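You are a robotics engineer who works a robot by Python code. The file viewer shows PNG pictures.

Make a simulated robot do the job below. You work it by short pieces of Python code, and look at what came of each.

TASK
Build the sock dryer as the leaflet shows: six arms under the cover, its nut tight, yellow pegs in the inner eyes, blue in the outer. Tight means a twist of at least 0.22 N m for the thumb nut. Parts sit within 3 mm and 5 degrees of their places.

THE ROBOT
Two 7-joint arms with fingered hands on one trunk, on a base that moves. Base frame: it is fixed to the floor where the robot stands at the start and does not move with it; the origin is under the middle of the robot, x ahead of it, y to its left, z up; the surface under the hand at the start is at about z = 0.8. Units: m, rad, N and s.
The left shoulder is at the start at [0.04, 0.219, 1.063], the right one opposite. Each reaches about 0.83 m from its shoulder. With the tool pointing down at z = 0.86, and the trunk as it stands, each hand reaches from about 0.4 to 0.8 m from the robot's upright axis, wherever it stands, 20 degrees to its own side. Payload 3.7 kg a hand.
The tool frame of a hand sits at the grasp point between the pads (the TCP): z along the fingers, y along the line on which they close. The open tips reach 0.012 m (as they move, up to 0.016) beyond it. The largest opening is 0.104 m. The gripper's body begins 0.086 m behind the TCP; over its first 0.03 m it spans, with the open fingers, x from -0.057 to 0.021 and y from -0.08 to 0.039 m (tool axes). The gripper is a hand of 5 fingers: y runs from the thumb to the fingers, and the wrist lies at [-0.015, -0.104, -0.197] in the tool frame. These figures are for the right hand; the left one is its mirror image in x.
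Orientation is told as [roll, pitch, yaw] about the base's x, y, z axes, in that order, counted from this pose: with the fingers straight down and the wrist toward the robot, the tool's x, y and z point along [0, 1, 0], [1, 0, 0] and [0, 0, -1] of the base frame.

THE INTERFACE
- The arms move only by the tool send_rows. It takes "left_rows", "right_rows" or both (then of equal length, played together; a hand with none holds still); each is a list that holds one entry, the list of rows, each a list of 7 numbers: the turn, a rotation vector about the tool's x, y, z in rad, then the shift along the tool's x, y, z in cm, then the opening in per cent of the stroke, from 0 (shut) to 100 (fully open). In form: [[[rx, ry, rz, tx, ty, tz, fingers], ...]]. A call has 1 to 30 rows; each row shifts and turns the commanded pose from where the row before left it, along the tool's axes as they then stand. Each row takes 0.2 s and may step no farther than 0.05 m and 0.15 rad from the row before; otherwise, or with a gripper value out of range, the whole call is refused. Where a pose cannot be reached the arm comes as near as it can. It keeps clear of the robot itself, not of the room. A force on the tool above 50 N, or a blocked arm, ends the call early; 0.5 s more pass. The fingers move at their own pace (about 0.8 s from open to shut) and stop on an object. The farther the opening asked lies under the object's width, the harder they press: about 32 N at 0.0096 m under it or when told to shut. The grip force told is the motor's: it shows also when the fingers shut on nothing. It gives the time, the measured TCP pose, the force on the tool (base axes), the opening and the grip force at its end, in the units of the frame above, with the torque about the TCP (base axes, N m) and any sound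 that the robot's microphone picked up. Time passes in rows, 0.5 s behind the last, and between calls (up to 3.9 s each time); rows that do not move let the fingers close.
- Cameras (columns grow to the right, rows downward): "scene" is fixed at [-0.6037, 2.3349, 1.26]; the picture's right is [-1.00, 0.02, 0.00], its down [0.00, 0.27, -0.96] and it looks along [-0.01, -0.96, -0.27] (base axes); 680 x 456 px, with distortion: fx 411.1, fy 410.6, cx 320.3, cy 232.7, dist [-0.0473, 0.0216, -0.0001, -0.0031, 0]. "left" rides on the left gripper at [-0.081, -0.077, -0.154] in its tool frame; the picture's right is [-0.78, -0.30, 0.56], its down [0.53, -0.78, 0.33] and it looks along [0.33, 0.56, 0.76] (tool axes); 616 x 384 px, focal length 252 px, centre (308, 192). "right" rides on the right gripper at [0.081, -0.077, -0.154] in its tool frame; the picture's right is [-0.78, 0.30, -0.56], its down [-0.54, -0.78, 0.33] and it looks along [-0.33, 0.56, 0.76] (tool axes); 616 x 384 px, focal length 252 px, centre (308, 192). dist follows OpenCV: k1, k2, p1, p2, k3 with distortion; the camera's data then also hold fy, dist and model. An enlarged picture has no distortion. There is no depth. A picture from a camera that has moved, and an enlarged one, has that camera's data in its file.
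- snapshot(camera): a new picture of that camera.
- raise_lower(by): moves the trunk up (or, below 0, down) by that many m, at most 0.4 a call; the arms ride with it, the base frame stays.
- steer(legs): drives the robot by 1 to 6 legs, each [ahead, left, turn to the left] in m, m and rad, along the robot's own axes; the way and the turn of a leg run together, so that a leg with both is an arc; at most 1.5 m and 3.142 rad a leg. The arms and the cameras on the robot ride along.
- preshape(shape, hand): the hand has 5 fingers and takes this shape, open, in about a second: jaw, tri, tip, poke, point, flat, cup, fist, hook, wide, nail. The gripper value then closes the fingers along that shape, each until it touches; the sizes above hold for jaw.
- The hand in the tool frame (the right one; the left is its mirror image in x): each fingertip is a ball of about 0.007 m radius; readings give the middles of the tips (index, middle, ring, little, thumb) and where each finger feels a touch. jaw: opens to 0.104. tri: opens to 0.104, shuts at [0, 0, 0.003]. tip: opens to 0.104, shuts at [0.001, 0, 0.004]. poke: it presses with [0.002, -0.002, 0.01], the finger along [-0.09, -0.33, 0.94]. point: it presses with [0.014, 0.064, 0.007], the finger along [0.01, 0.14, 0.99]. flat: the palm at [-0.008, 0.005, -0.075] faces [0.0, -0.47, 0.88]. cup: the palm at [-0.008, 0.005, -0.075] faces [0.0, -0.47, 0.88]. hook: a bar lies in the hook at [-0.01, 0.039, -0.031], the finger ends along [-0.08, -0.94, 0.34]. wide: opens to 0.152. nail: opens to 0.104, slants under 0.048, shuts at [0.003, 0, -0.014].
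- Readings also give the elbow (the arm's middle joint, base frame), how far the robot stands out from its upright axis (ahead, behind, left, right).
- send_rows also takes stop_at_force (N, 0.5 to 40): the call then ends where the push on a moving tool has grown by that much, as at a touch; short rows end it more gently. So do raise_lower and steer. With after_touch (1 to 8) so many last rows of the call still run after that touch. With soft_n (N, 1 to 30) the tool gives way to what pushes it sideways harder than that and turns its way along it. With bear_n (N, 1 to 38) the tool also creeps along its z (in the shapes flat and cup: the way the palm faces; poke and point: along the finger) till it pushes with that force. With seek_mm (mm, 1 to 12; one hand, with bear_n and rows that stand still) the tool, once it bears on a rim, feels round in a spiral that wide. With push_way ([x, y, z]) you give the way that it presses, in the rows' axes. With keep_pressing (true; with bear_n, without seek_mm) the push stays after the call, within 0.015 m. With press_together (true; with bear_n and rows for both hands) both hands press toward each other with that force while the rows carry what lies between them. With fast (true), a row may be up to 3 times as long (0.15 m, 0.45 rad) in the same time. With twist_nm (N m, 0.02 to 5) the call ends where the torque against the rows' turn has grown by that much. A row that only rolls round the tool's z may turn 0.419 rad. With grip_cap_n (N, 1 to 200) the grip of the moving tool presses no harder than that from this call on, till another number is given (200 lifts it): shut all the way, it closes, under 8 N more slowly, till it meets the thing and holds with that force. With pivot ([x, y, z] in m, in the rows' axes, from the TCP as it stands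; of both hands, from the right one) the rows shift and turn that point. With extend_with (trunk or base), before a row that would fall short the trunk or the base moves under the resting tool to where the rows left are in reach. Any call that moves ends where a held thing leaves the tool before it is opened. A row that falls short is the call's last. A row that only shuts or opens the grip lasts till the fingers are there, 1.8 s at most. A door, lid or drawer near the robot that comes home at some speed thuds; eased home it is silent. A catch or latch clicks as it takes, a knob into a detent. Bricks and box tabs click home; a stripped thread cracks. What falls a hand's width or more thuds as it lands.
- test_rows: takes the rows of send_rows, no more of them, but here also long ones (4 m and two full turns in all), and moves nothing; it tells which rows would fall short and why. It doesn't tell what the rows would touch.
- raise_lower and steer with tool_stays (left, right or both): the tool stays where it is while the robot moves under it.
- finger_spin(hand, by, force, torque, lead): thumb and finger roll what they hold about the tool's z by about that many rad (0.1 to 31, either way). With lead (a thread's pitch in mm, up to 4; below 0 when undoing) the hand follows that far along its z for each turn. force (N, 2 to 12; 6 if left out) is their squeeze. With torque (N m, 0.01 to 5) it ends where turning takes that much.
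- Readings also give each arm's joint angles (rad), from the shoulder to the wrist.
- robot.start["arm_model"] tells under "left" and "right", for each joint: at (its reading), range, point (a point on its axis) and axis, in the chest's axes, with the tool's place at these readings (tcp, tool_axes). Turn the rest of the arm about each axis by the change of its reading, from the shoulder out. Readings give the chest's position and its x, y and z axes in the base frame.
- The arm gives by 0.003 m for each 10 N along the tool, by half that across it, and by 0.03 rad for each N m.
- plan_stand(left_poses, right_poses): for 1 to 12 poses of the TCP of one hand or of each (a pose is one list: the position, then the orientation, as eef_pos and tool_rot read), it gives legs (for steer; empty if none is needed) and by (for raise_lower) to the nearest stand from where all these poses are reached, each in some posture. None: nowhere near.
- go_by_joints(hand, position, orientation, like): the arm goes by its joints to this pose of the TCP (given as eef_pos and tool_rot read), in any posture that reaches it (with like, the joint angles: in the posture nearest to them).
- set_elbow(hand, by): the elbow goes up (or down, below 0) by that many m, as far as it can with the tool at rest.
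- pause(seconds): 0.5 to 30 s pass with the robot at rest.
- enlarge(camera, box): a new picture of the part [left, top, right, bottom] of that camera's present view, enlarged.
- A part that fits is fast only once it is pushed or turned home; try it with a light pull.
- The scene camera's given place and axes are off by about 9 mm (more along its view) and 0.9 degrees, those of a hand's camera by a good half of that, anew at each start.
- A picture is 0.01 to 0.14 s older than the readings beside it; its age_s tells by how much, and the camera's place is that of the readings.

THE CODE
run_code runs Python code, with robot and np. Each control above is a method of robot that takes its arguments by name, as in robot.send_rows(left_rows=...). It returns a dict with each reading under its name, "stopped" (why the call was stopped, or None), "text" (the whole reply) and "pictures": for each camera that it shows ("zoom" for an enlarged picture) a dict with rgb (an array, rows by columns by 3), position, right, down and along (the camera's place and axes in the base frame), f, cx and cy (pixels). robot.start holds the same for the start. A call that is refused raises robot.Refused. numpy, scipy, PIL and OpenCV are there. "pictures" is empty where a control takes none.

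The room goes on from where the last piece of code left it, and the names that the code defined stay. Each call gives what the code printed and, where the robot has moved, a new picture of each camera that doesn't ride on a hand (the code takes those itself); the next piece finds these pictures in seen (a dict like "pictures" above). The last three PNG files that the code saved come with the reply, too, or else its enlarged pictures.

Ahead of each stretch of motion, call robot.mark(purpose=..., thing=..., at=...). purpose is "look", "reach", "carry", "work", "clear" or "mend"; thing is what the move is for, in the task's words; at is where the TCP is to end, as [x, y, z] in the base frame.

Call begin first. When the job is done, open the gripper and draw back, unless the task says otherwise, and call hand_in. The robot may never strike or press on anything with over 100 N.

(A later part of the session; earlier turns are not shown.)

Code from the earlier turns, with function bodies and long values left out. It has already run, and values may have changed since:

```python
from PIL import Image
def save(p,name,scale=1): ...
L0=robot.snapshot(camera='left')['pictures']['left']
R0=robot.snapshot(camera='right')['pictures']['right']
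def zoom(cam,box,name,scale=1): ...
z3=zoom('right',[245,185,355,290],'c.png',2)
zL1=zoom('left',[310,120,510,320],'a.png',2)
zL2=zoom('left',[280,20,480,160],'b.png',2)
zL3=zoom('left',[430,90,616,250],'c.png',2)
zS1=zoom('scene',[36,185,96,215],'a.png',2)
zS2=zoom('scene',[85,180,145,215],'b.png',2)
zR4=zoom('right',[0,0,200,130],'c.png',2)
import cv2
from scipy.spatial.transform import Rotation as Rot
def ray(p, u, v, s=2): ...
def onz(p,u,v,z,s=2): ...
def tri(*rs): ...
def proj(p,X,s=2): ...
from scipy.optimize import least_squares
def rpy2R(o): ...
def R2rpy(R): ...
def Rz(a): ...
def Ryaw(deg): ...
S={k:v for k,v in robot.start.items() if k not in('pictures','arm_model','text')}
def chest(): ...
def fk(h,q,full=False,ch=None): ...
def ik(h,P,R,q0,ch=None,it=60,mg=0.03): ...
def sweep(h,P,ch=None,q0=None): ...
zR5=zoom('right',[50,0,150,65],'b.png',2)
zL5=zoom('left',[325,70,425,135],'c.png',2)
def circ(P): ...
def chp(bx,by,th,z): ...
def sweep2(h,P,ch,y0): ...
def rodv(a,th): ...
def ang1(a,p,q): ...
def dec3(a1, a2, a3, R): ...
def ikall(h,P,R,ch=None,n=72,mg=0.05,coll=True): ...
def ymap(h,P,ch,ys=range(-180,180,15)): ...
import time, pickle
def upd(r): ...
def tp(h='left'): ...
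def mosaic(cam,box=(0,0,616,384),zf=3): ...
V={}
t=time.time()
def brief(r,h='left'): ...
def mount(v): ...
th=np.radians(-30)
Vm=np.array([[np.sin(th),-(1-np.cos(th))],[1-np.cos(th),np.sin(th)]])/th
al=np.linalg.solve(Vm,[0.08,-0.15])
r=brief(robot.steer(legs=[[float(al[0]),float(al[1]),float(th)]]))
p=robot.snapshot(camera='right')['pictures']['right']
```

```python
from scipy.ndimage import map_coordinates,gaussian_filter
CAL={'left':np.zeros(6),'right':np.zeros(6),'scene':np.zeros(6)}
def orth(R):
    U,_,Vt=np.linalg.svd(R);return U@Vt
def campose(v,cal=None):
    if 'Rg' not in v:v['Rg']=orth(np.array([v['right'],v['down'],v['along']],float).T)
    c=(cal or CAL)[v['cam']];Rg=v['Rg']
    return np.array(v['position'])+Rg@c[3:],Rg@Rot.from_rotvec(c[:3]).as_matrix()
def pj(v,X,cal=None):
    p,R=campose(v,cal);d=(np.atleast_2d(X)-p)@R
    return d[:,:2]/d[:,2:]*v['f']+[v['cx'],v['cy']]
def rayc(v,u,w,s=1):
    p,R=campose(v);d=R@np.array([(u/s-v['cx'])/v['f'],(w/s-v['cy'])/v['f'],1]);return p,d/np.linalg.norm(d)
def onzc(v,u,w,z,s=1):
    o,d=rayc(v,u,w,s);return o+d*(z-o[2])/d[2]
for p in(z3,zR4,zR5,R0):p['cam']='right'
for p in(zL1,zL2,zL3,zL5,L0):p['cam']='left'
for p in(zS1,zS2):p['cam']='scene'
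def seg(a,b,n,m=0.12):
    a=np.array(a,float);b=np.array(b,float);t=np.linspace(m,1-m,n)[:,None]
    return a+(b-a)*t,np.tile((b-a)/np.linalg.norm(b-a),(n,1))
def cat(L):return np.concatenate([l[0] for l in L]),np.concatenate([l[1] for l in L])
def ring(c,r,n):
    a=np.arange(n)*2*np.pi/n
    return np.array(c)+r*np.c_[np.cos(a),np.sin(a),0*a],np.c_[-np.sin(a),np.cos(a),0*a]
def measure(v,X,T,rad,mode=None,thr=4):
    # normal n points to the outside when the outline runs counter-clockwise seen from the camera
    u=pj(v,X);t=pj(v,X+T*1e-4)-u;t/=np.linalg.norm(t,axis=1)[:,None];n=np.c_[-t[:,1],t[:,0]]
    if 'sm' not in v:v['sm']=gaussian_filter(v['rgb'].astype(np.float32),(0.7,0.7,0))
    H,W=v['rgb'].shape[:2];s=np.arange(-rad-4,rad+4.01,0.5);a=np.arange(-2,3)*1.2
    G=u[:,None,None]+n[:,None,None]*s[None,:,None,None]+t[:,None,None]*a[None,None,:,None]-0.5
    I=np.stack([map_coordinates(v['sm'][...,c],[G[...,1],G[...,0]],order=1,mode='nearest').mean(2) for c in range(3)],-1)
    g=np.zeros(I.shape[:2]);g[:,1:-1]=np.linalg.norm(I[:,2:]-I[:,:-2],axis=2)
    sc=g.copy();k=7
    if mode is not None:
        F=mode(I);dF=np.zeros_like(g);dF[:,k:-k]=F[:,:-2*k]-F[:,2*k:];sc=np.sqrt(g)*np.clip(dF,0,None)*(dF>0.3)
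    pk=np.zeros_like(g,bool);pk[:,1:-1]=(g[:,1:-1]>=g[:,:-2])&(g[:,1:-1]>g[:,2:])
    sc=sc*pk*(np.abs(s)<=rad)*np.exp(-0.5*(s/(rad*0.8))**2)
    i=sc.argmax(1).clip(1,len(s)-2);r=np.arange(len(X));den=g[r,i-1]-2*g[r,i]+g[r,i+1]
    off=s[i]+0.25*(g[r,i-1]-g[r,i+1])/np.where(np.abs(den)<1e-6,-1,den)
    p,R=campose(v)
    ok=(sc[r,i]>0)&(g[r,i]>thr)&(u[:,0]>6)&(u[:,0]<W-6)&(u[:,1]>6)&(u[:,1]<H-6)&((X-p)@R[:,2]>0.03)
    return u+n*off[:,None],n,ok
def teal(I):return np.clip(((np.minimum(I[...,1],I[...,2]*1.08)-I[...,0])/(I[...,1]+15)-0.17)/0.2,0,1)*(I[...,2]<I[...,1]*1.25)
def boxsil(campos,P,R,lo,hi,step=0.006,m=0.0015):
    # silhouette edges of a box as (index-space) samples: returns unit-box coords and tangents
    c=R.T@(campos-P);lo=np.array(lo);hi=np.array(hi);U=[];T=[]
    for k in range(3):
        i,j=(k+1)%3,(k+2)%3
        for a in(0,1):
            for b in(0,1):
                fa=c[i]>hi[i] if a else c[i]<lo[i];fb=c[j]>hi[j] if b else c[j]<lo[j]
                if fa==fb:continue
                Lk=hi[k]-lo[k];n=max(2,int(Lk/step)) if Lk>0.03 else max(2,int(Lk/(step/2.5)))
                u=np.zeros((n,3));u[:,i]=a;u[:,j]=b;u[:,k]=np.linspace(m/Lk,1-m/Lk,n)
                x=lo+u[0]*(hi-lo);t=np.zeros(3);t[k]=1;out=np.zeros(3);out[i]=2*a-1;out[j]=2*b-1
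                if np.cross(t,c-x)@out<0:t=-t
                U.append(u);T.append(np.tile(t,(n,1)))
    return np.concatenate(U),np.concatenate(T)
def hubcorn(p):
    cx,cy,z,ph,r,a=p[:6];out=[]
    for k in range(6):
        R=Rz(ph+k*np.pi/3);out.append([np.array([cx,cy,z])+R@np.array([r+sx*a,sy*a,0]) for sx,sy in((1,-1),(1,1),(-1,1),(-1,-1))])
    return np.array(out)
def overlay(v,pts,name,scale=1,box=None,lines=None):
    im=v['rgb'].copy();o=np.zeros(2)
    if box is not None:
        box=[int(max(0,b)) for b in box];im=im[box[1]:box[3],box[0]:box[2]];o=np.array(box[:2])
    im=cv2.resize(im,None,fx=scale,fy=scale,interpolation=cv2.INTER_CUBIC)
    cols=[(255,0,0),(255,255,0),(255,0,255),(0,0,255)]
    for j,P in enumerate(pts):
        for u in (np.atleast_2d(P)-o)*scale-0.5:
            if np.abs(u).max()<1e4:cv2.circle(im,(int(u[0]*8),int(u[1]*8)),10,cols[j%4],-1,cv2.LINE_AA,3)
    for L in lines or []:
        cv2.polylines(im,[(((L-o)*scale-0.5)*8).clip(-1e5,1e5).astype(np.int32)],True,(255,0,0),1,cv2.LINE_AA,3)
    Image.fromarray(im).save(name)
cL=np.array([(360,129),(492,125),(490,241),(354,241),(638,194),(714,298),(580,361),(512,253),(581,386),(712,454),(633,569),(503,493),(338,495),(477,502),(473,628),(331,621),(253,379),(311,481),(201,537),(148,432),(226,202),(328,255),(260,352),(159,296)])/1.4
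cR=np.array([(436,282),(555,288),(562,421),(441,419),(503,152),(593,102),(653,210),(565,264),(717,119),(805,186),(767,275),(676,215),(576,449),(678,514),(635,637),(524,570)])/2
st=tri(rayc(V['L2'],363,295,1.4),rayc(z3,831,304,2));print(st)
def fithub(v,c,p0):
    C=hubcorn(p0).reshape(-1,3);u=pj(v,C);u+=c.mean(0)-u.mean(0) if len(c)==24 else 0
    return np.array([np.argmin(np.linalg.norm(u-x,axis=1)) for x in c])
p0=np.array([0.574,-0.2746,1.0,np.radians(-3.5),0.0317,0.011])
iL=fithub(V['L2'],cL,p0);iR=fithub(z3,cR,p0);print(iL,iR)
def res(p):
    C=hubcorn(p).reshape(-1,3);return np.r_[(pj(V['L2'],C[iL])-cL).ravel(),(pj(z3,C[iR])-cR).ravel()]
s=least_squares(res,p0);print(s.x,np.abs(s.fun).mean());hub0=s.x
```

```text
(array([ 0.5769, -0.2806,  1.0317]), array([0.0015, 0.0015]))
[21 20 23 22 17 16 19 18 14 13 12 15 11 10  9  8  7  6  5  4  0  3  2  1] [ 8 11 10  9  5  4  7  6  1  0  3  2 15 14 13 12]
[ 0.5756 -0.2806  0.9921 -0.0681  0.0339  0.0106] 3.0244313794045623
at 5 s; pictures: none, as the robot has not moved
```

```python
# model parameters
M=dict(hub=hub0.copy(),armdim=np.array([0.150,0.022,0.008,0.836]),cover=np.array([0.5669,0.0194,0.828,0.0042]))
for k in range(6):
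    M['arm%d'%k]=np.array([0.407-0.0037*0+k*0.046,0.256+k*0.0031,np.radians(-85.5)])  # root end centre, azimuth
def hubXT(M):
    C=hubcorn(M['hub']);return cat([seg(C[k,i],C[k,(i+1)%4],5,0.15) for k in range(6) for i in range(4)])
def armpose(M,k):
    a=M['arm%d'%k];return np.array([a[0],a[1],M['armdim'][3]]),Rz(a[2])
def armbox(M):
    L,W,T=M['armdim'][:3];return np.array([0,-W/2,-T]),np.array([L,W/2,0])
def feat(name,v,M):
    if name=='hub':return hubXT,None
    if name=='cover':return (lambda M:ring(M['cover'][:3],M['cover'][3],16)),None
    if name.startswith('arm'):
        k=int(name[3]);U,T=boxsil(campose(v)[0],*armpose(M,k),*armbox(M))
        def fn(M):
            P,R=armpose(M,k);lo,hi=armbox(M);return P+(lo+U*(hi-lo))@R.T,T@R.T
        return fn,teal
def collect(spec,rad):
    O=[]
    for vn,names in spec.items():
        v=V[vn]
        for nm in names:
            fn,mode=feat(nm,v,M);X,T=fn(M);m,n,ok=measure(v,X,T,rad,mode)
            if 'mask' in v: ok&=v['mask'](m)
            if ok.sum()>3:O.append((vn,nm,fn,m[ok],n[ok],ok))
    return O
def ba(O,keys,cams=(),fs=0.7,vnoise=False,prior=None):
    vs=sorted({o[0] for o in O}) if vnoise else []
    x0=np.concatenate([M[k] for k in keys]+[CAL[c] for c in cams]+[np.zeros(6*len(vs))])
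    def unpack(x):
        m=dict(M);c=dict(CAL);i=0
        for k in keys:m[k]=x[i:i+len(M[k])];i+=len(M[k])
        for k in cams:c[k]=x[i:i+6];i+=6
        return m,c,x[i:].reshape(-1,6)
    def res(x,parts=False):
        m,c,vn=unpack(x);R=[]
        for vname,nm,fn,mm,n,ok in O:
            v=V[vname];cc=c
            if vnoise:cc={v['cam']:c[v['cam']]+vn[vs.index(vname)]}
            R.append(((pj(v,fn(m)[0][ok],cc)-mm)*n).sum(1))
        if parts:return R
        R=np.concatenate(R);R=np.sign(R)*fs*np.sqrt(np.log1p((R/fs)**2))
        pr=[c[k]/np.r_[[0.006]*3,[0.003]*3]*1.0 for k in cams]+[(vn/(np.r_[[0.0003]*3,[0.0001]*3]*vnoise)).ravel() if vnoise else np.zeros(0)]
        return np.concatenate([R]+pr+([prior(m,c)] if prior else []))
    s=least_squares(res,x0,x_scale=1e-3,max_nfev=40);m,c,vn=unpack(s.x);M.update(m);CAL.update(c)
    return res(s.x,True),vn
def show(O,vn,name,scale=1,box=None):
    v=V[vn];oo=[o for o in O if o[0]==vn]
    overlay(v,[np.concatenate([pj(v,o[2](M)[0]) for o in oo]),np.concatenate([o[3] for o in oo])],name,scale,box)
ARMS=['arm%d'%k for k in range(6)]
for rad in(14,8,4):
    O=collect({'L0':ARMS},rad);R_,_=ba(O,ARMS,fs=rad/4)
print([M[k] for k in ARMS],[np.median(np.abs(r)).round(2) for r in R_])
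show(O,'L0','a.png',1.3,(130,500,900,1280))
```

```text
[array([ 0.4076,  0.2558, -1.5013]), array([ 0.4551,  0.2591, -1.5   ]), array([ 0.5024,  0.2624, -1.5   ]), array([ 0.5497,  0.2657, -1.5   ]), array([ 0.5971,  0.2692, -1.4998]), array([ 0.6392,  0.2723, -1.5   ])] [np.float64(0.99), np.float64(1.74), np.float64(0.13), np.float64(0.1), np.float64(0.08), np.float64(0.17)]
at 5 s; pictures: a.png
```

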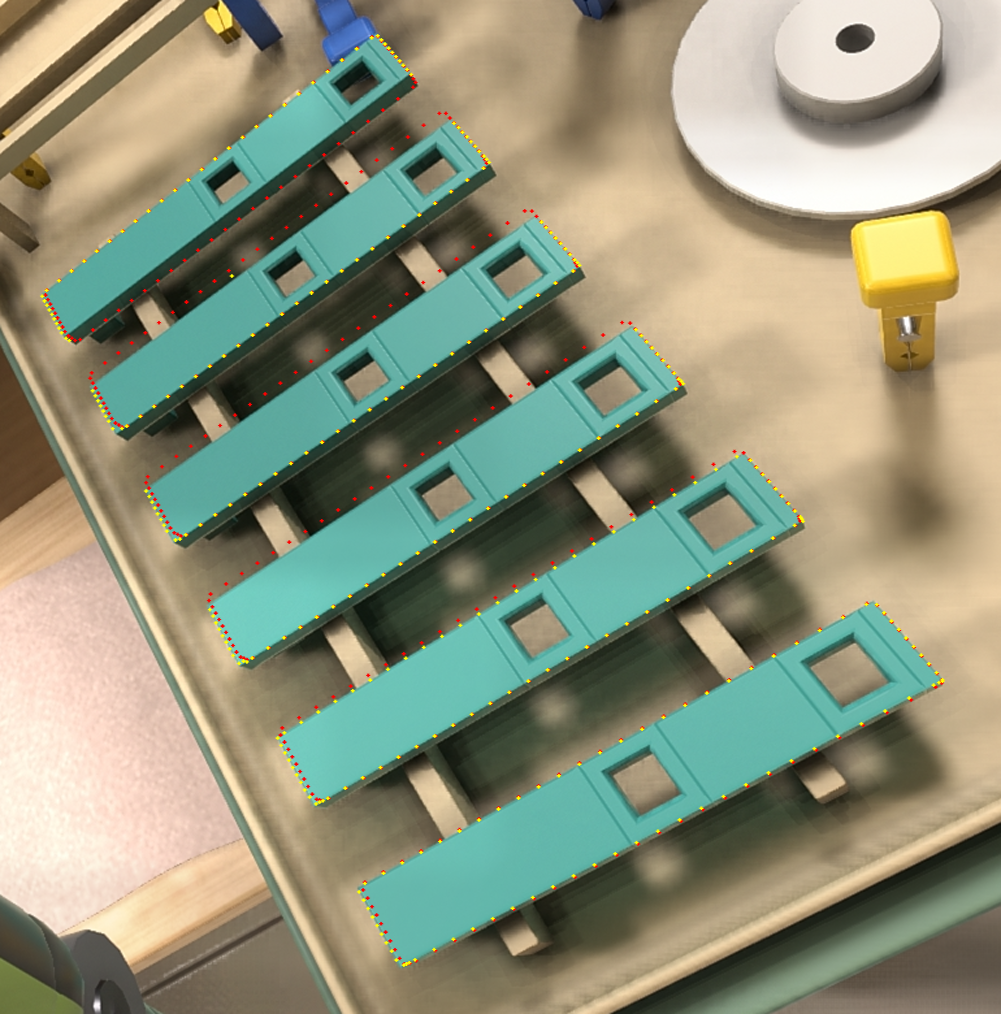

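```python
def topteal(I):
    F=teal(I)*I[...,1];return F/np.maximum(F.max(1,keepdims=True),60)*1.6
def rectXT(P,R,x0,x1,w,z=0,nl=24,ns=8):
    C=[P+R@np.array(c) for c in((x0,-w,z),(x1,-w,z),(x1,w,z),(x0,w,z))]
    return cat([seg(C[0],C[1],nl,0.0015/(x1-x0)),seg(C[1],C[2],ns,0.1),seg(C[2],C[3],nl,0.0015/(x1-x0)),seg(C[3],C[0],ns,0.1)])
def feat(name,v,M):
    if name=='hub':return hubXT,None
    if name=='cover':return (lambda M:ring(M['cover'][:3],M['cover'][3],16)),None
    if name.startswith('arm'):
        k=int(name[3]);return (lambda M:rectXT(*armpose(M,k),0,M['armdim'][0],M['armdim'][1]/2)),topteal
for k in range(6):M['arm%d'%k]=np.array([0.4073+k*0.0463,0.256+k*0.0032,-1.5])
for rad in(12,6,3):
    O=collect({'L0':ARMS},rad);R_,_=ba(O,ARMS,fs=rad/4)
print([M[k] for k in ARMS],[np.median(np.abs(r)).round(2) for r in R_])
pri=lambda m,c:np.array([(m['armdim'][2]-0.008)*1e4])
for rad in(12,6,3):
    O=collect({'L0':ARMS,'L1':ARMS},rad);R_,_=ba(O,ARMS+['armdim'],fs=rad/4,prior=pri)
print(M['armdim'],[M[k] for k in ARMS],[np.median(np.abs(r)).round(2) for r in R_])
V['z3']=z3
h1=M['hub'].copy();HB={}
for vn in['L2','R0','R1']:
    M['hub']=h1.copy()
    if vn!='L2':
        s=least_squares(lambda d:(pj(z3,hubcorn(h1+np.r_[d,0,0,0,0]).reshape(-1,3)[iR])-cR).ravel(),[0,0]);M['hub'][:2]+=s.x
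    else:
        s=least_squares(lambda d:(pj(V['L2'],hubcorn(h1+np.r_[d,0,0,0,0]).reshape(-1,3)[iL])-cL).ravel(),[0,0]);M['hub'][:2]+=s.x
    for rad in(6,3):
        O=collect({vn:['hub']},rad);R_,_=ba(O,['hub'],fs=rad/4,prior=lambda m,c:np.array([(m['hub'][2]-h1[2])*1e5]))
    HB[vn]=O;print(vn,M['hub'],np.median(np.abs(R_[0])),len(R_[0]))
    if vn=='L2':show(O,vn,'a.png',1.5,(80,60,560,500))
    if vn=='R1':
        u=pj(V[vn],M['hub'][:3])[0];show(O,vn,'b.png',2,(u[0]-150,u[1]-150,u[0]+150,u[1]+150))
```

```text
[array([ 0.4072,  0.2558, -1.5003]), array([ 0.4535,  0.259 , -1.5002]), array([ 0.4998,  0.2622, -1.5001]), array([ 0.5462,  0.2655, -1.5003]), array([ 0.5927,  0.2688, -1.5008]), array([ 0.6391,  0.2722, -1.5002])] [np.float64(0.26), np.float64(0.32), np.float64(0.39), np.float64(0.36), np.float64(0.37), np.float64(0.26)]
[0.1545 0.0227 0.008  0.8281] [array([ 0.408 ,  0.2595, -1.5003]), array([ 0.4553,  0.2629, -1.5003]), array([ 0.5027,  0.2662, -1.5008]), array([ 0.55  ,  0.2696, -1.5012]), array([ 0.5972,  0.273 , -1.5014]), array([ 0.6444,  0.2763, -1.5003])] [np.float64(0.17), np.float64(0.21), np.float64(0.31), np.float64(0.17), np.float64(0.16), np.float64(0.36), np.float64(2.64), np.float64(1.89), np.float64(0.76), np.float64(0.18), np.float64(0.25), np.float64(0.68)]
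L2 [ 0.5751 -0.281   0.9921 -0.0638  0.0338  0.0107] 0.17280819990204593 120
R0 [ 0.5777 -0.2793  0.9921 -0.0557  0.0333  0.0106] 0.16362558939713528 112
R1 [ 0.578  -0.278   0.9921 -0.0544  0.0332  0.0105] 0.1626846577688268 120
at 5 s; pictures: a.png, b.png
```

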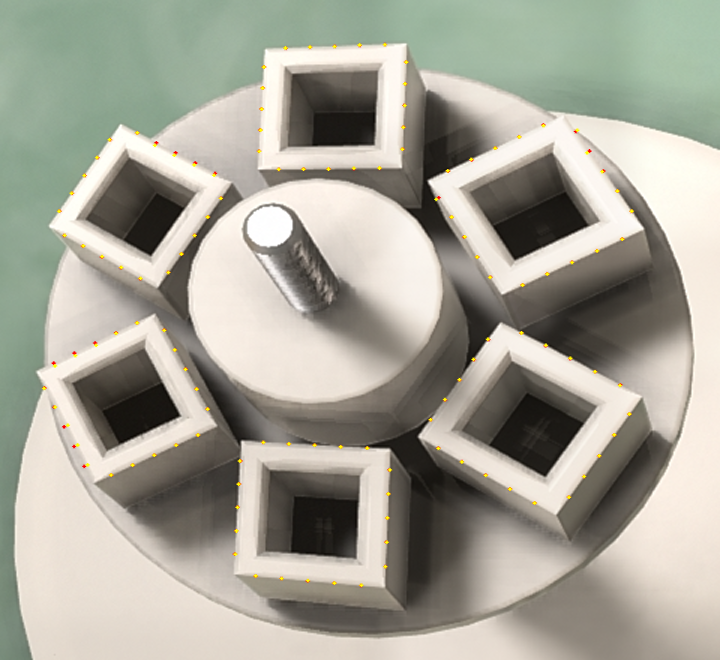

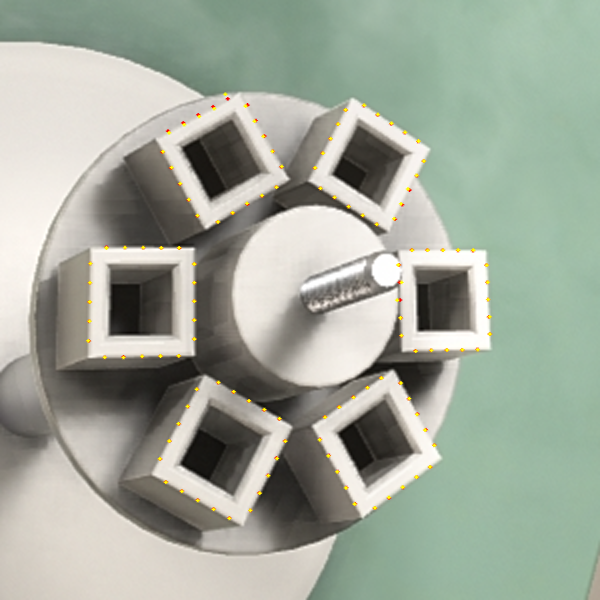

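```python
OBS={}
def track(vn,names,rads=(12,6,3),dof='xy',d0=None,store=True):
    # fits a view-only camera shift so that edges are found even if the model is a few mm off
    v=V[vn];cam=v['cam'];c0=CAL[cam].copy();Rg=v.get('Rg');campose(v);Rg=v['Rg']
    if d0 is not None:CAL[cam]=c0+np.r_[0,0,0,-Rg.T@np.array(d0)]
    try:
        for rad in rads:
            O=collect({vn:names},rad);c1=CAL[cam].copy()
            def res(x):
                c={cam:c1+x};R=np.concatenate([((pj(v,o[2](M)[0][o[5]],c)-o[3])*o[4]).sum(1) for o in O]);fs=rad/4
                return np.r_[np.sign(R)*fs*np.sqrt(np.log1p((R/fs)**2)),x/np.r_[[0.01]*3,[0.005]*3]]
            s=least_squares(res,np.zeros(6),x_scale=1e-3);CAL[cam]=c1+s.x
        O=collect({vn:names},rads[-1]);e=[np.median(np.abs(((pj(v,o[2](M)[0][o[5]])-o[3])*o[4]).sum(1))) for o in O]
        v['trk']=CAL[cam].copy()
    finally:CAL[cam]=c0
    if store:
        for o in O:OBS[(vn,o[1])]=o
    print(vn,names[0],'res',np.round(e,2),[int(o[5].sum()) for o in O]);return O
for vn in HB:OBS[(vn,'hub')]=HB[vn][0]
track('L0',ARMS,(6,3));track('L1',ARMS,(16,8,4,3))
M['hub']=h1.copy()
pri=lambda m,c:np.array([(m['armdim'][2]-0.008)*1e4])
R_,vn=ba(list(OBS.values()),ARMS+['armdim','hub'],['left','right'],prior=pri)
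print(M['armdim'],M['hub'],CAL,[np.median(np.abs(r)).round(2) for r in R_])
robot.mark(purpose='reach',thing='first arm',at=[0.411,0.207,0.83])
r=brief(robot.preshape(shape='tri',hand='left'));print(r['left_fingertips'])
p=robot.snapshot(camera='left')['pictures']['left'];save(p,'l.png',1.5)
z=zoom('scene',[75,70,155,135],'a.png',1.5)
```

```text
L0 arm0 res [0.08 0.08 0.17 0.14 0.11 0.04] [64, 64, 64, 64, 64, 64]
L1 arm0 res [0.18 0.12 0.08 0.07 0.06 0.06] [64, 64, 64, 64, 64, 64]
[0.1507 0.0221 0.008  0.8335] [ 0.5717 -0.2801  0.9966 -0.0586  0.033   0.0105] {'left': array([-0.0072,  0.0094, -0.0042, -0.0006, -0.0006,  0.0037]), 'right': array([-0.0083,  0.0032, -0.0006,  0.0003,  0.0016, -0.0034]), 'scene': array([0., 0., 0., 0., 0., 0.])} [np.float64(0.21), np.float64(0.22), np.float64(0.12), np.float64(0.12), np.float64(0.15), np.float64(0.14), np.float64(0.13), np.float64(0.14), np.float64(0.17), np.float64(0.3), np.float64(0.15), np.float64(0.12), np.float64(0.11), np.float64(0.11), np.float64(0.15)]
t 5.8 stopped None | left [0.5695, -0.1813, 1.2215] [ -0.2   0.2 -30. ] F [-0.2, 0.2, 0.6] T [0.02, -0.04, -0.02] w 0.1022 gf 0.1
[[-0.0081, 0.0576, 0.0028], [0.0098, 0.0588, 0.0045], [0.0254, -0.0089, -0.0501], [0.0359, -0.009, -0.0558], [-0.0001, -0.0594, 0.0015]]
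at 6 s; pictures: scene, l.png, a.png
```

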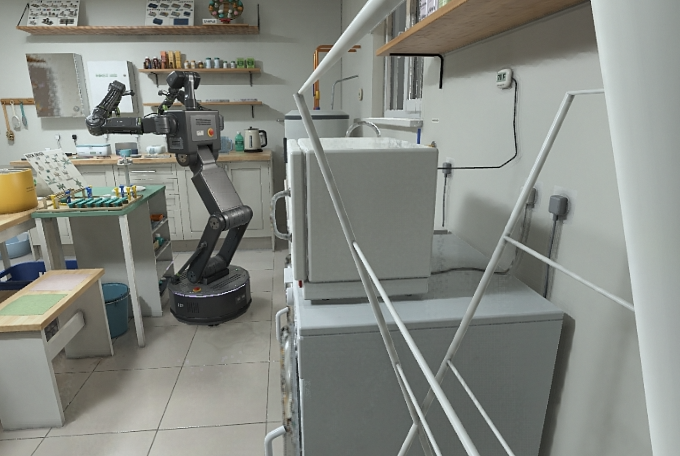

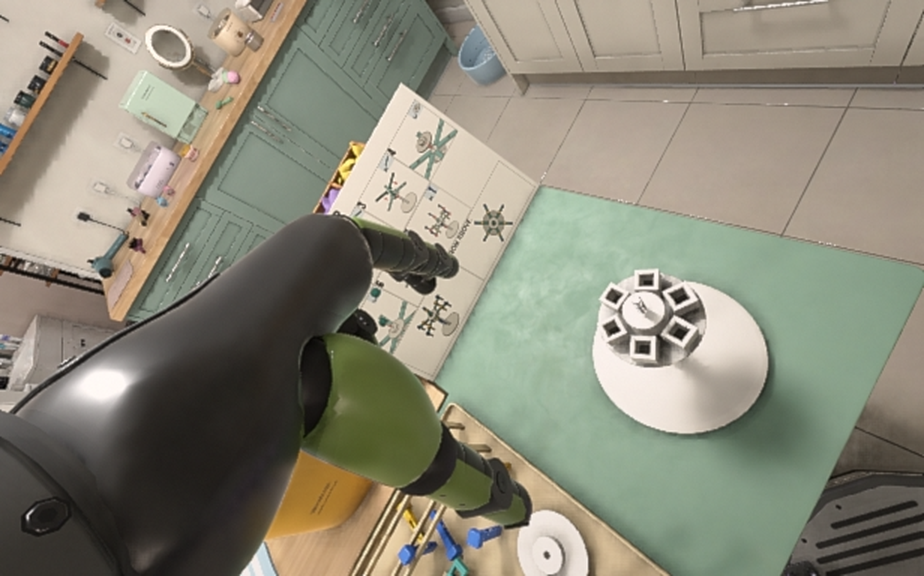

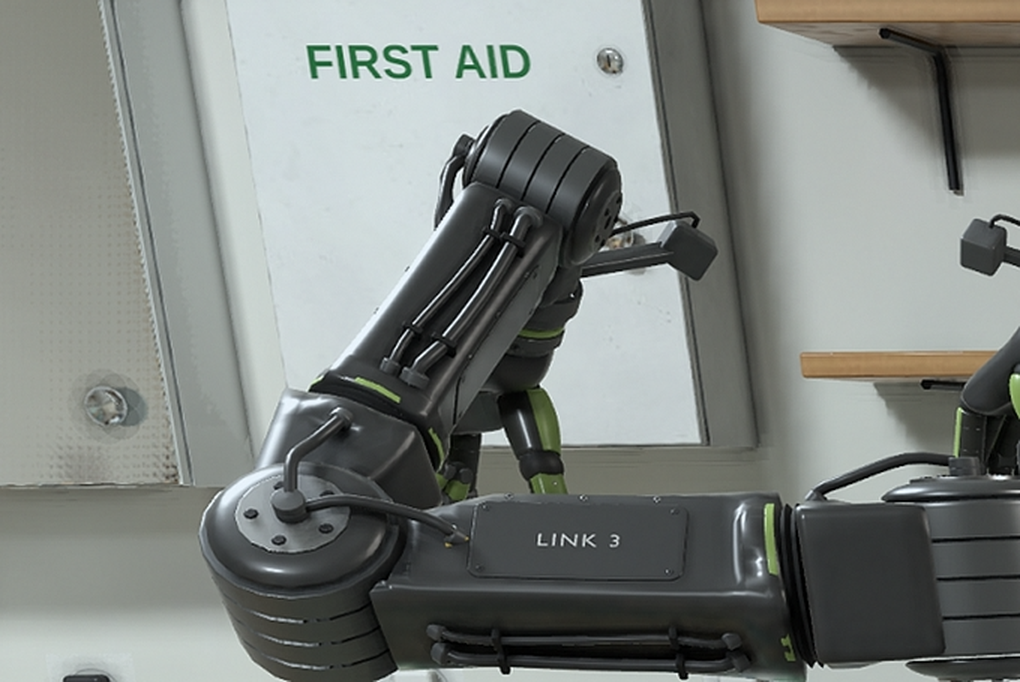

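```python
MS={'left':[],'right':[]}
def addms(h,p,P,R):
    Rg=orth(np.array([p['right'],p['down'],p['along']],float).T);e=(R.T@(np.array(p['position'])-P),R.T@Rg)
    if not MS[h] or np.abs(MS[h][-1][0]-e[0]).max()>1e-7:MS[h].append(e)
for k in['L0','L1','L2','R0','R1']:addms(V[k]['cam'],V[k],V[k]['P'],V[k]['R'])
def mnt(h):
    # the two mounts are mirror images, so both hands' readings are pooled
    F=np.diag([-1.,1,1]);o='right' if h=='left' else 'left'
    return np.mean([e[0] for e in MS[h]]+[F@e[0] for e in MS[o]],0),orth(np.mean([e[1] for e in MS[h]]+[F@e[1]@F for e in MS[o]],0))
def toolof(v):
    t,Rm=mnt(v['cam']);campose(v);R=v['Rg']@Rm.T;return np.array(v['position'])-R@t,R
def snap(h):
    p=robot.snapshot(camera=h)['pictures'][h];p['cam']=h;return p
def here(h='left'):
    p=snap(h);addms(h,p,*tp(h));return toolof(p)
def yawof(R):return np.degrees(R2rpy(R)[2])
def tilt(R,axis,deg):return Rot.from_rotvec(np.radians(deg)*np.array(axis,float)/np.linalg.norm(axis)).as_matrix()@R
def mkpath(start,wps,g0,v=0.04,w=0.14,sm=2.0,n=None):
    # wps: (P,R,grip[,speed m/row]); returns poses, one for each row
    T=[0];Ps=[np.array(start[0],float)];Rs=[start[1]];G=[g0]
    for wp in wps:
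        P=np.array(wp[0],float);R=wp[1];vv=wp[3] if len(wp)>3 else v
        T.append(T[-1]+max(np.linalg.norm(P-Ps[-1])/vv,Rot.from_matrix(Rs[-1].T@R).magnitude()/w,1e-3));Ps.append(P);Rs.append(R);G.append(G[-1] if wp[2] is None else wp[2])
    T=np.array(T);N=int(np.ceil(T[-1]+sm-1e-6)) if n is None else n
    from scipy.spatial.transform import Slerp
    sl=Slerp(T,Rot.from_matrix(np.array(Rs)));Ps=np.array(Ps);out=[];k=(T[-1]+sm)/N
    for i in range(1,N+1):
        t=np.clip(i*k-np.linspace(0,sm,21),0,T[-1])
        out.append((np.stack([np.interp(t,T,Ps[:,j]) for j in range(3)],1).mean(0),sl(t).mean().as_matrix(),float(np.interp(t,T,G).mean())))
    return out
def torows(start,poses):
    P,R=start;rows=[]
    for p,r,g in poses:
        rows.append([float(x) for x in np.r_[Rot.from_matrix(R.T@r).as_rotvec(),100*R.T@(p-P),np.clip(g,0,100)]]);P,R=p,r
    return rows
GR={'left':100.,'right':100.}
def jpath(h,poses,q0=None,ch=None):
    # best joint margin along a path (dynamic programme over the elbow's swivel)
    prev=np.array([S[h+'_joint angles'] if q0 is None else q0]);cost=np.zeros(1);back=[];Qs=[]
    for i,(p,r,g) in enumerate(poses):
        Q,E,Mg=ikall(h,p,r,ch,n=90,mg=-0.01)
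        if len(Q)==0:return None,i
        D=np.abs(Q[:,None]-prev[None]);C=cost[None]+(D**2).sum(2)*3+1e3*(D.max(2)>0.45)
        b=C.argmin(1);cost=C.min(1)+np.clip(0.35-Mg,0,None)**2*3;back.append(b);Qs.append(Q);prev=Q
        if cost.min()>1e3:return None,i
    j=cost.argmin();out=[]
    for b,Q in zip(back[::-1],Qs[::-1]):out.append(Q[j]);j=b[j]
    return np.array(out[::-1]),cost.min()
def test(h,rows):
    r=robot.test_rows(**{h+'_rows':[rows[:30]]});return r['text']
sL=here('left');sR=here('right');print(sL[0],sR[0],mnt('left')[0])
Rmid=tilt(Ryaw(-110),Ryaw(-110)[:,1],-18)
print('mid tool z',Rmid[:,2])
wl=[((0.55,0.0,1.15),Ryaw(-70),None),((0.52,0.14,1.0),Rmid,60)]
pl=mkpath(sL,wl,100);print(len(pl),test('left',torows(sL,pl)))
pl2=mkpath(pl[-1][:2],[((0.411,0.21,0.90),Ryaw(-176),35),((0.411,0.21,0.83),Ryaw(-176),35)],60)
q,c=jpath('left',pl+pl2);print(c,None if q is None else q[::4].round(2))
# right hand as a side camera on the hub
def lookpose(h,C,target,pix,roll):
    t,Rm=mnt(h);d=Rm@np.array([(pix[0]-308)/252.5,(pix[1]-192)/252.5,1]);d/=np.linalg.norm(d)
    D=np.array(target)-C;D/=np.linalg.norm(D)
    def fr(a,b):b=b-a*(a@b);b/=np.linalg.norm(b);return np.c_[a,b,np.cross(a,b)]
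    R=tilt(fr(D,np.array([0,0,1.]))@fr(d,np.array([0,1.,0])).T,D,roll);return C-R@t,R
hubc=np.r_[M['hub'][:2],1.0]
for az in(-120,-135,-150):
  for roll in(-30,0,30):
    C=hubc+[0.45*np.cos(np.radians(az)),0.45*np.sin(np.radians(az)),0.15];P,R=lookpose('right',C,hubc,(150,130),roll)
    pr=mkpath(sR,[(P,R,None)],100);q,c=jpath('right',pr);print(az,roll,P,np.degrees(R2rpy(R)).round(),len(pr),c,None if q is None else q[-1].round(2))
```

```text
[ 0.57   -0.1813  1.2214] [ 0.4179 -0.6143  1.2363] [-0.0807 -0.0766 -0.1536]
mid tool z [-0.2904  0.1057 -0.9511]
13 every row is in reach
left fingertips at the last pose, as now bent (base frame): [[0.491, 0.088, 1.0], [0.506, 0.082, 0.994], [0.559, 0.134, 1.041], [0.571, 0.132, 1.043], [0.539, 0.196, 0.999]]
6.623096423209095 [[ 1.57  0.88 -0.8   2.03  1.32 -1.94  0.92]
 [ 0.76  1.52 -0.15  2.13  1.8  -1.46  0.12]
 [ 0.76  1.94 -0.81  1.89  2.43 -1.27 -1.05]
 [ 0.59  1.81 -0.91  1.63  2.42 -1.55 -1.54]
 [ 0.47  1.87 -0.96  1.73  2.38 -1.52 -1.97]
 [ 0.42  1.94 -1.11  1.9   2.19 -1.4  -2.47]
 [ 0.41  1.81 -1.31  1.9   1.96 -1.2  -2.67]]
-120 -30 [ 0.5125 -0.5792  1.1668] [-51. -35.  93.] 17 7 None
-120 0 [ 0.5209 -0.6052  1.1117] [-15. -44.  60.] 14 6 None
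-120 30 [ 0.5014 -0.6161  1.0543] [ 20. -35.  27.] 12 6 None
-135 -30 [ 0.4371 -0.5536  1.1668] [-51. -35.  78.] 16 8 None
-135 0 [ 0.4384 -0.581   1.1117] [-15. -44.  45.] 13 7 None
-135 30 [ 0.4168 -0.5864  1.0543] [ 20. -35.  12.] 10 6 None
-150 -30 [ 0.3708 -0.5095  1.1668] [-51. -35.  63.] 14 11 None
-150 0 [ 0.3651 -0.5363  1.1117] [-15. -44.  30.] 11 8 None
-150 30 [ 0.3428 -0.5359  1.0543] [ 20. -35.  -3.] 9 5.51994900496088 [-0.41  1.76  0.02  2.26 -1.73 -0.16 -2.81]
at 6 s; pictures: scene
```

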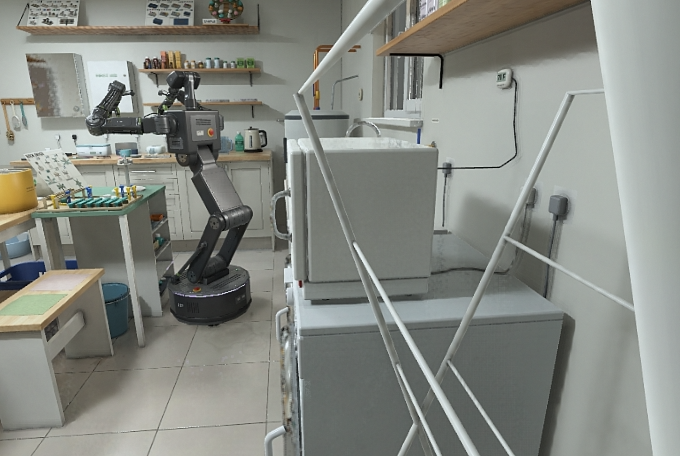

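```python
res_=[]
for az in(-125,-135,-145):
  for pix in((150,130),(110,180),(200,90),(100,100)):
    for roll in(-20,0,20,40,60):
      for dz in(0.12,0.2):
        C=hubc+[0.43*np.cos(np.radians(az)),0.43*np.sin(np.radians(az)),dz];P,R=lookpose('right',C,hubc,pix,roll)
        pr=mkpath(sR,[(P,R,None)],100);q,c=jpath('right',pr)
        if q is not None:res_.append((c,az,pix,roll,dz,P,np.degrees(R2rpy(R)).round(),q[-1].round(2),np.linalg.norm((P-hubc)[:2]).round(3)))
for r in sorted(res_,key=lambda r:r[0])[:14]:print(*r)
```

```text
1.8956175155447184 -145 (200, 90) 60 0.2 [ 0.3123 -0.5065  1.0359] [38. -5. -7.] [ 0.22  0.71  0.15  2.17 -1.67  1.49 -2.77] 0.344
1.962350349095004 -135 (110, 180) 60 0.2 [ 0.4001 -0.579   1.0643] [ 42. -18. -16.] [ 0.4   0.91 -0.15  1.9  -1.56  0.96 -2.91] 0.345
2.1799003770910446 -145 (150, 130) 60 0.2 [ 0.3337 -0.5285  1.0486] [ 38. -12. -17.] [ 0.18  0.64  0.22  2.21 -1.81  1.39 -2.74] 0.344
2.185660167334423 -145 (100, 100) 60 0.2 [ 0.3283 -0.5571  1.0477] [ 29. -13. -18.] [ 0.19  0.71  0.22  2.23 -1.9   1.4  -2.75] 0.369
2.1964347497967194 -135 (100, 100) 60 0.2 [ 0.3801 -0.5952  1.0477] [ 29. -13.  -8.] [ 0.51  0.98 -0.23  1.87 -1.58  1.12 -2.99] 0.369
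2.2110269841990466 -145 (100, 100) 40 0.2 [ 0.359  -0.5742  1.0807] [ 16. -26.  -5.] [ 0.91  1.47 -0.92  2.17 -1.62  0.47 -2.87] 0.363
2.216355162015248 -135 (150, 130) 60 0.2 [ 0.3804 -0.566   1.0486] [ 38. -12.  -7.] [ 0.48  0.91 -0.19  1.85 -1.49  1.15 -2.99] 0.344
2.357626183234263 -145 (100, 100) 60 0.12 [ 0.3478 -0.5435  0.9814] [ 37. -18. -20.] [ 1.12  1.45 -1.55  2.14 -1.89  0.1  -2.42] 0.346
2.3930857389956004 -145 (110, 180) 40 0.2 [ 0.3761 -0.5545  1.0967] [ 30. -33. -12.] [ 0.79  1.45 -0.88  2.17 -1.52  0.23 -2.87] 0.337
2.3945984496739903 -145 (110, 180) 60 0.2 [ 0.3508 -0.5446  1.0643] [ 42. -18. -26.] [ 0.12  0.64  0.24  2.25 -1.92  1.21 -2.66] 0.345
2.4644638240391816 -145 (110, 180) 20 0.12 [ 0.4029 -0.5468  1.0761] [ 18. -52.   2.] [ 1.05  1.37 -1.37  2.05 -2.29 -0.27 -2.48] 0.316
2.5336864859841137 -145 (110, 180) 40 0.12 [ 0.3886 -0.5457  1.0363] [ 39. -39. -18.] [ 0.61  1.36 -0.98  2.08 -2.26 -0.12 -2.29] 0.323
2.7803302416178206 -145 (150, 130) 40 0.2 [ 0.3606 -0.5457  1.0747] [ 25. -25.  -4.] [ 0.27  1.01 -0.04  2.15 -1.63  0.95 -2.99] 0.339
2.8774912814763156 -145 (110, 180) 0 0.12 [ 0.4089 -0.5357  1.1165] [-14. -58.  35.] [ 1.24  1.36 -1.48  2.05 -2.45 -0.36 -2.57] 0.303
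at 6 s; pictures: none, as the robot has not moved
```

```python
def virt(h,P,R):
    t,Rm=mnt(h);Rg=R@Rm;return dict(position=P+R@t,right=Rg[:,0],down=Rg[:,1],along=Rg[:,2],f=252.5,cx=308.,cy=192.,cam=h)
C=hubc+[0.44*np.cos(np.radians(-138)),0.44*np.sin(np.radians(-138)),0.16];PRo,RRo=lookpose('right',C,hubc,(135,165),55)
vv=virt('right',PRo,RRo);vv['rgb']=R0['rgb']
overlay(vv,[pj(vv,ring(hubc+[0,0,dz],0.17,48)[0]) for dz in(0,0.09,-0.07)]+[pj(vv,[[0.42,0,0.88],[0.57,0.02,0.83],[0.76,0.09,0.83],[0.5,0.2,0.83]])],'a.png',1.3)
pr=mkpath(sR,[(PRo,RRo,None)],100,n=len(pl));q,c=jpath('right',pr);print(PRo,c,q[-1]);print(test('right',torows(sR,pr)))
```

```text
Traceback (most recent call last):
  File "code22", line 7, in <module>
    pr=mkpath(sR,[(PRo,RRo,None)],100,n=len(pl));q,c=jpath('right',pr);print(PRo,c,q[-1]);print(test('right',torows(sR,pr)))
                                                                                   ~^^^^
TypeError: 'NoneType' object is not subscriptable
at 6 s; pictures: a.png
```

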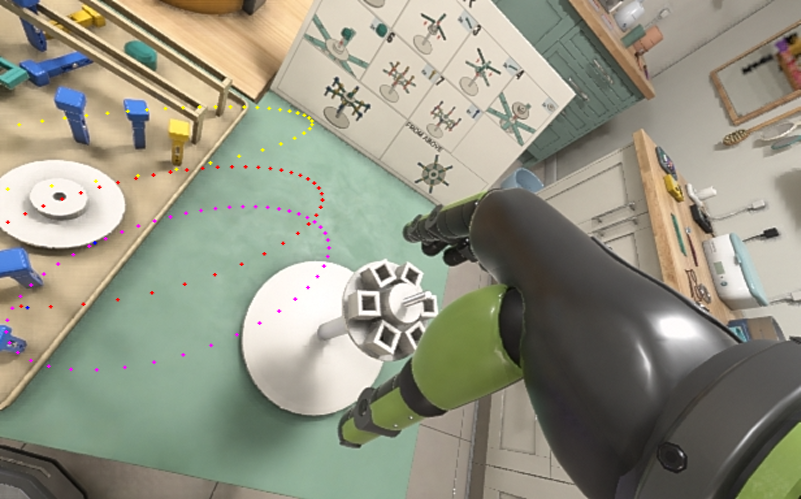

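```python
for az in(-130,-138,-145):
  for roll in(50,60,70):
   for dz in(0.15,0.19):
    C=hubc+[0.45*np.cos(np.radians(az)),0.45*np.sin(np.radians(az)),dz];P,R=lookpose('right',C,hubc,(188,165),roll)
    pr=mkpath(sR,[(P,R,None)],100,n=len(pl));q,c=jpath('right',pr);vv=virt('right',P,R)
    u=pj(vv,np.concatenate([ring(hubc+[0,0,d],0.17,48)[0] for d in(0,0.08)]))
    print(az,roll,dz,P,np.round(c,1),None if q is None else q[-1].round(2),u.min(0).round(),u.max(0).round(),test('right',torows(sR,pr))[:60].split('\n')[0])
```

```text
-130 50 0.15 [ 0.417  -0.5631  1.0314] 9 None [20. 96.] [288. 220.] right hand would fall short: row 10, 11, 12, 13 (row 10: joi
-130 50 0.19 [ 0.4108 -0.5705  1.0613] 9 None [27. 93.] [285. 225.] right hand would fall short: row 10, 11, 12, 13 (row 10: joi
-130 60 0.15 [ 0.4049 -0.557   1.0219] 10 None [22. 84.] [285. 232.] right hand would fall short: row 11, 12, 13 (row 11: joint 7
-130 60 0.19 [ 0.3982 -0.565   1.0522] 10 None [29. 84.] [283. 235.] right hand would fall short: row 12 (row 12: joint 7 at its 
-130 70 0.15 [ 0.3921 -0.5494  1.0148] 12 None [30. 70.] [280. 244.] every row is in reach
-130 70 0.19 [ 0.3851 -0.5578  1.0453] 1.8 [ 0.46  0.57  0.07  1.69 -1.54  1.49 -2.93] [37. 72.] [279. 245.] every row is in reach
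-138 50 0.15 [ 0.3791 -0.5388  1.0314] 10 None [20. 96.] [288. 220.] right hand would fall short: row 11, 12 (row 11: joint 7 at 
-138 50 0.19 [ 0.3719 -0.5452  1.0613] 11 None [27. 93.] [285. 225.] right hand would fall short: row 12 (row 12: joint 7 at its 
-138 60 0.15 [ 0.3679 -0.5311  1.0219] 11 None [22. 84.] [285. 232.] right hand would fall short: row 13 (row 13: joint 7 at its 
-138 60 0.19 [ 0.3602 -0.5381  1.0522] 2.0 [ 0.27  0.63  0.14  1.95 -1.55  1.33 -2.93] [29. 84.] [283. 235.] every row is in reach
-138 70 0.15 [ 0.3563 -0.5218  1.0148] 1.9 [ 0.15  0.49  0.21  1.95 -1.61  1.35 -2.88] [30. 70.] [280. 244.] every row is in reach
-138 70 0.19 [ 0.3482 -0.5291  1.0453] 1.5 [ 0.24  0.52  0.24  2.   -1.65  1.47 -2.75] [37. 72.] [279. 245.] every row is in reach
-145 50 0.15 [ 0.349  -0.5134  1.0314] 11 None [20. 96.] [288. 220.] right hand would fall short: row 12 (row 12: joint 7 at its 
-145 50 0.19 [ 0.3411 -0.5189  1.0613] 2.3 [ 0.12  0.69  0.21  2.15 -1.6   1.18 -2.93] [27. 93.] [285. 225.] every row is in reach
-145 60 0.15 [ 0.3388 -0.5044  1.0219] 2.4 [-0.03  0.6   0.21  2.14 -1.61  1.1  -2.91] [22. 84.] [285. 232.] every row is in reach
-145 60 0.19 [ 0.3304 -0.5104  1.0522] 1.8 [ 0.09  0.56  0.29  2.2  -1.68  1.32 -2.77] [29. 84.] [283. 235.] every row is in reach
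-145 70 0.15 [ 0.3285 -0.4938  1.0148] 2.0 [-0.06  0.47  0.29  2.18 -1.69  1.24 -2.75] [30. 70.] [280. 244.] every row is in reach
-145 70 0.19 [ 0.3196 -0.5     1.0453] 1.9 [ 0.05  0.5   0.33  2.24 -1.73  1.4  -2.61] [37. 72.] [279. 245.] every row is in reach
at 6 s; pictures: scene
```

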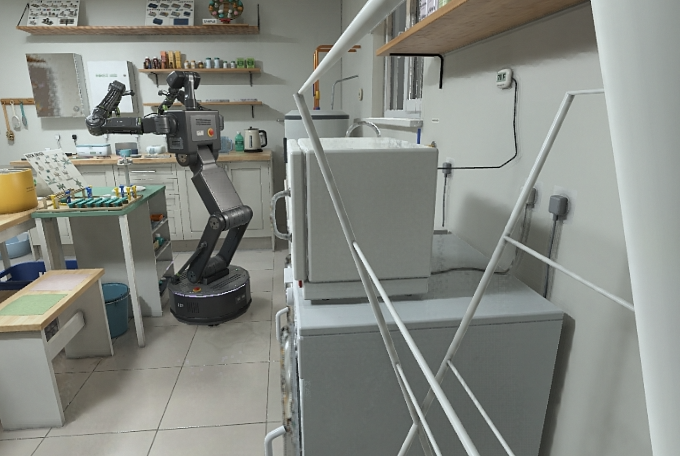

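```python
C=hubc+[0.45*np.cos(np.radians(-138)),0.45*np.sin(np.radians(-138)),0.16];PRo,RRo=lookpose('right',C,hubc,(185,165),68)
pr=mkpath(sR,[(PRo,RRo,None)],100,n=len(pl))
robot.mark(purpose='reach',thing='first arm',at=[0.411,0.207,0.83])
r=robot.send_rows(left_rows=[torows(sL,pl)],right_rows=[torows(sR,pr)]);brief(r);brief(r,'right');GR['left']=60
print(r['left_joint angles'],r['left_elbow'],r['chest position'],r['left_fingertips'])
for h,g in(('left',pl[-1]),('right',pr[-1])):
    P,R=here(h);print(h,P-g[0],Rot.from_matrix(R@g[1].T).as_rotvec())
save(snap('left'),'l.png',1.6);save(snap('right'),'r.png',1.6)
```

```text
t 9.7 stopped None | left [0.5196, 0.1386, 1.0004] [ -18.    -0.2 -110.1] F [-0.8, 0.4, 0.6] T [-0.03, 0.03, -0.03] w 0.0623 gf 0.0
    left joints allow a turn about the tool's z of: [0.524, -4.712] / right joints allow a turn about the tool's z of: [6.283, 0.0]
t 9.7 stopped None | right [0.3564, -0.5264, 1.0238] [ 56.7  -9.5 -15.4] F [-0.2, -0.1, 1.1] T [-0.01, -0.01, -0.04] w 0.1037 gf 0.0
    left joints allow a turn about the tool's z of: [0.524, -4.712] / right joints allow a turn about the tool's z of: [6.283, 0.0]
[1.004, 1.759, -1.21, 1.632, 2.327, -1.625, -1.461] [0.3511, 0.3081, 1.2421] [0.0804, -0.1498, 1.213] [[-0.0089, 0.038, 0.0043], [0.0083, 0.038, 0.0038], [0.0252, -0.0071, -0.056], [0.0376, -0.0076, -0.0606], [0.0006, -0.0392, 0.0029]]
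left [ 0.0002 -0.0003  0.001 ] [-0.0047  0.0005 -0.0006]
right [-0.0019  0.0009  0.0005] [ 0.0005  0.0031 -0.001 ]
at 10 s; pictures: scene, l.png, r.png
```

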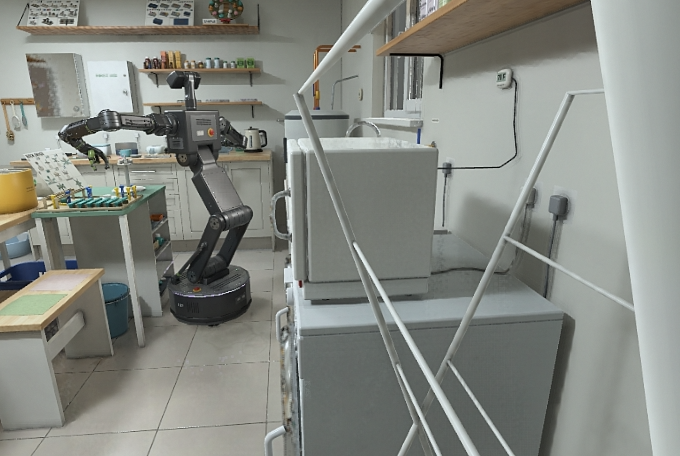

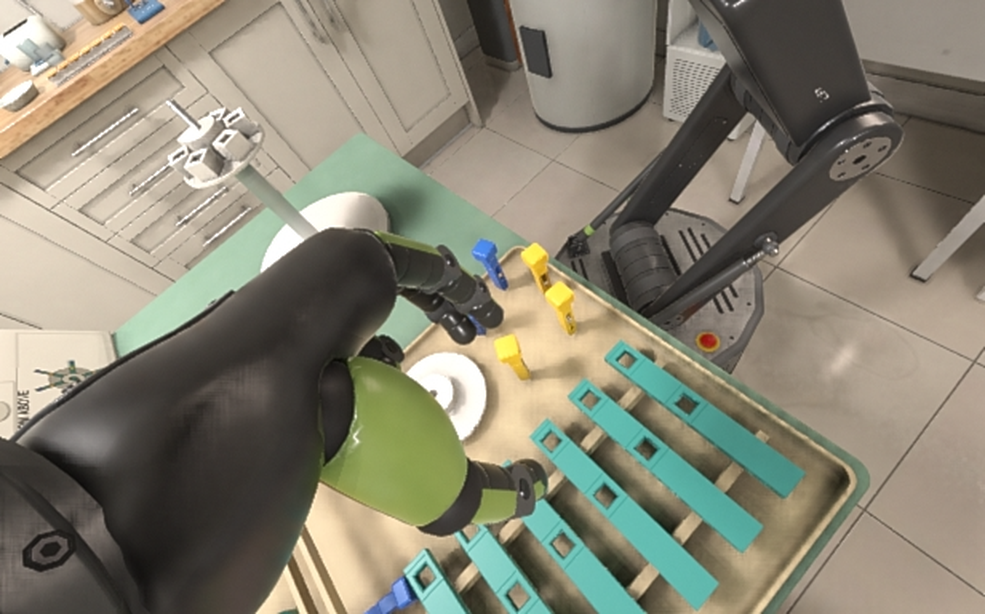

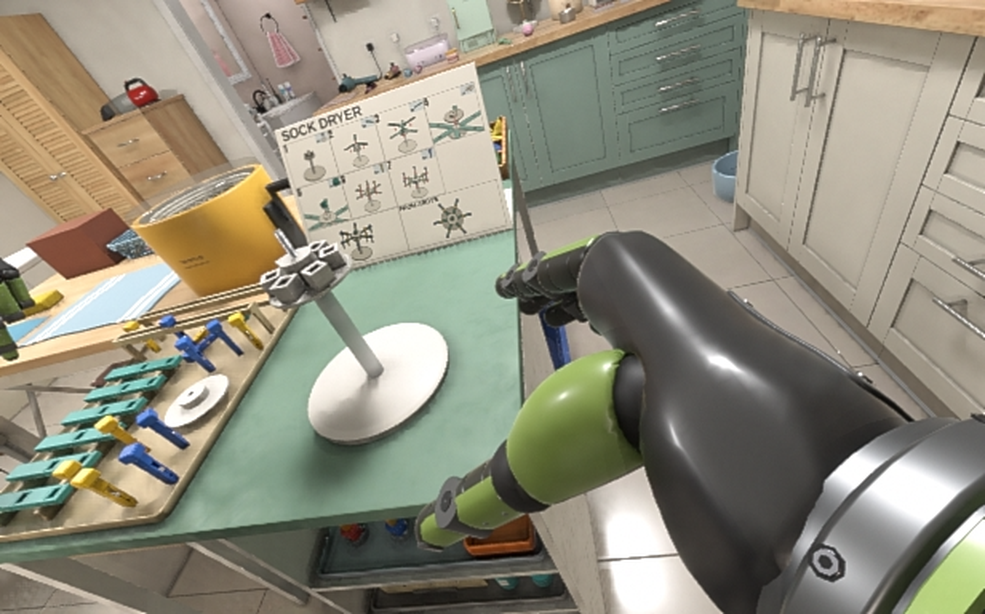

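```python
V['L3']=mosaic('left',(240,130,550,384),4);V['L3h']=mosaic('left',(85,55,185,125),6)
V['R2']=mosaic('right',(0,180,190,340),5);V['R2h']=mosaic('right',(140,130,240,200),6)
O=track('L3',ARMS[:3],(20,10,5,3));show(O,'L3','a.png',0.8)
O=track('L3h',['hub'],(10,6,3));show(O,'L3h','b.png',1.5)
O=track('R2h',['hub'],(10,6,3));show(O,'R2h','c.png',1.5)
```

```text
L3 arm0 res [0.11 0.28 0.11] [46, 46, 46]
L3h hub res [0.66] [58]
R2h hub res [0.18] [111]
at 10 s; pictures: a.png, b.png, c.png
```

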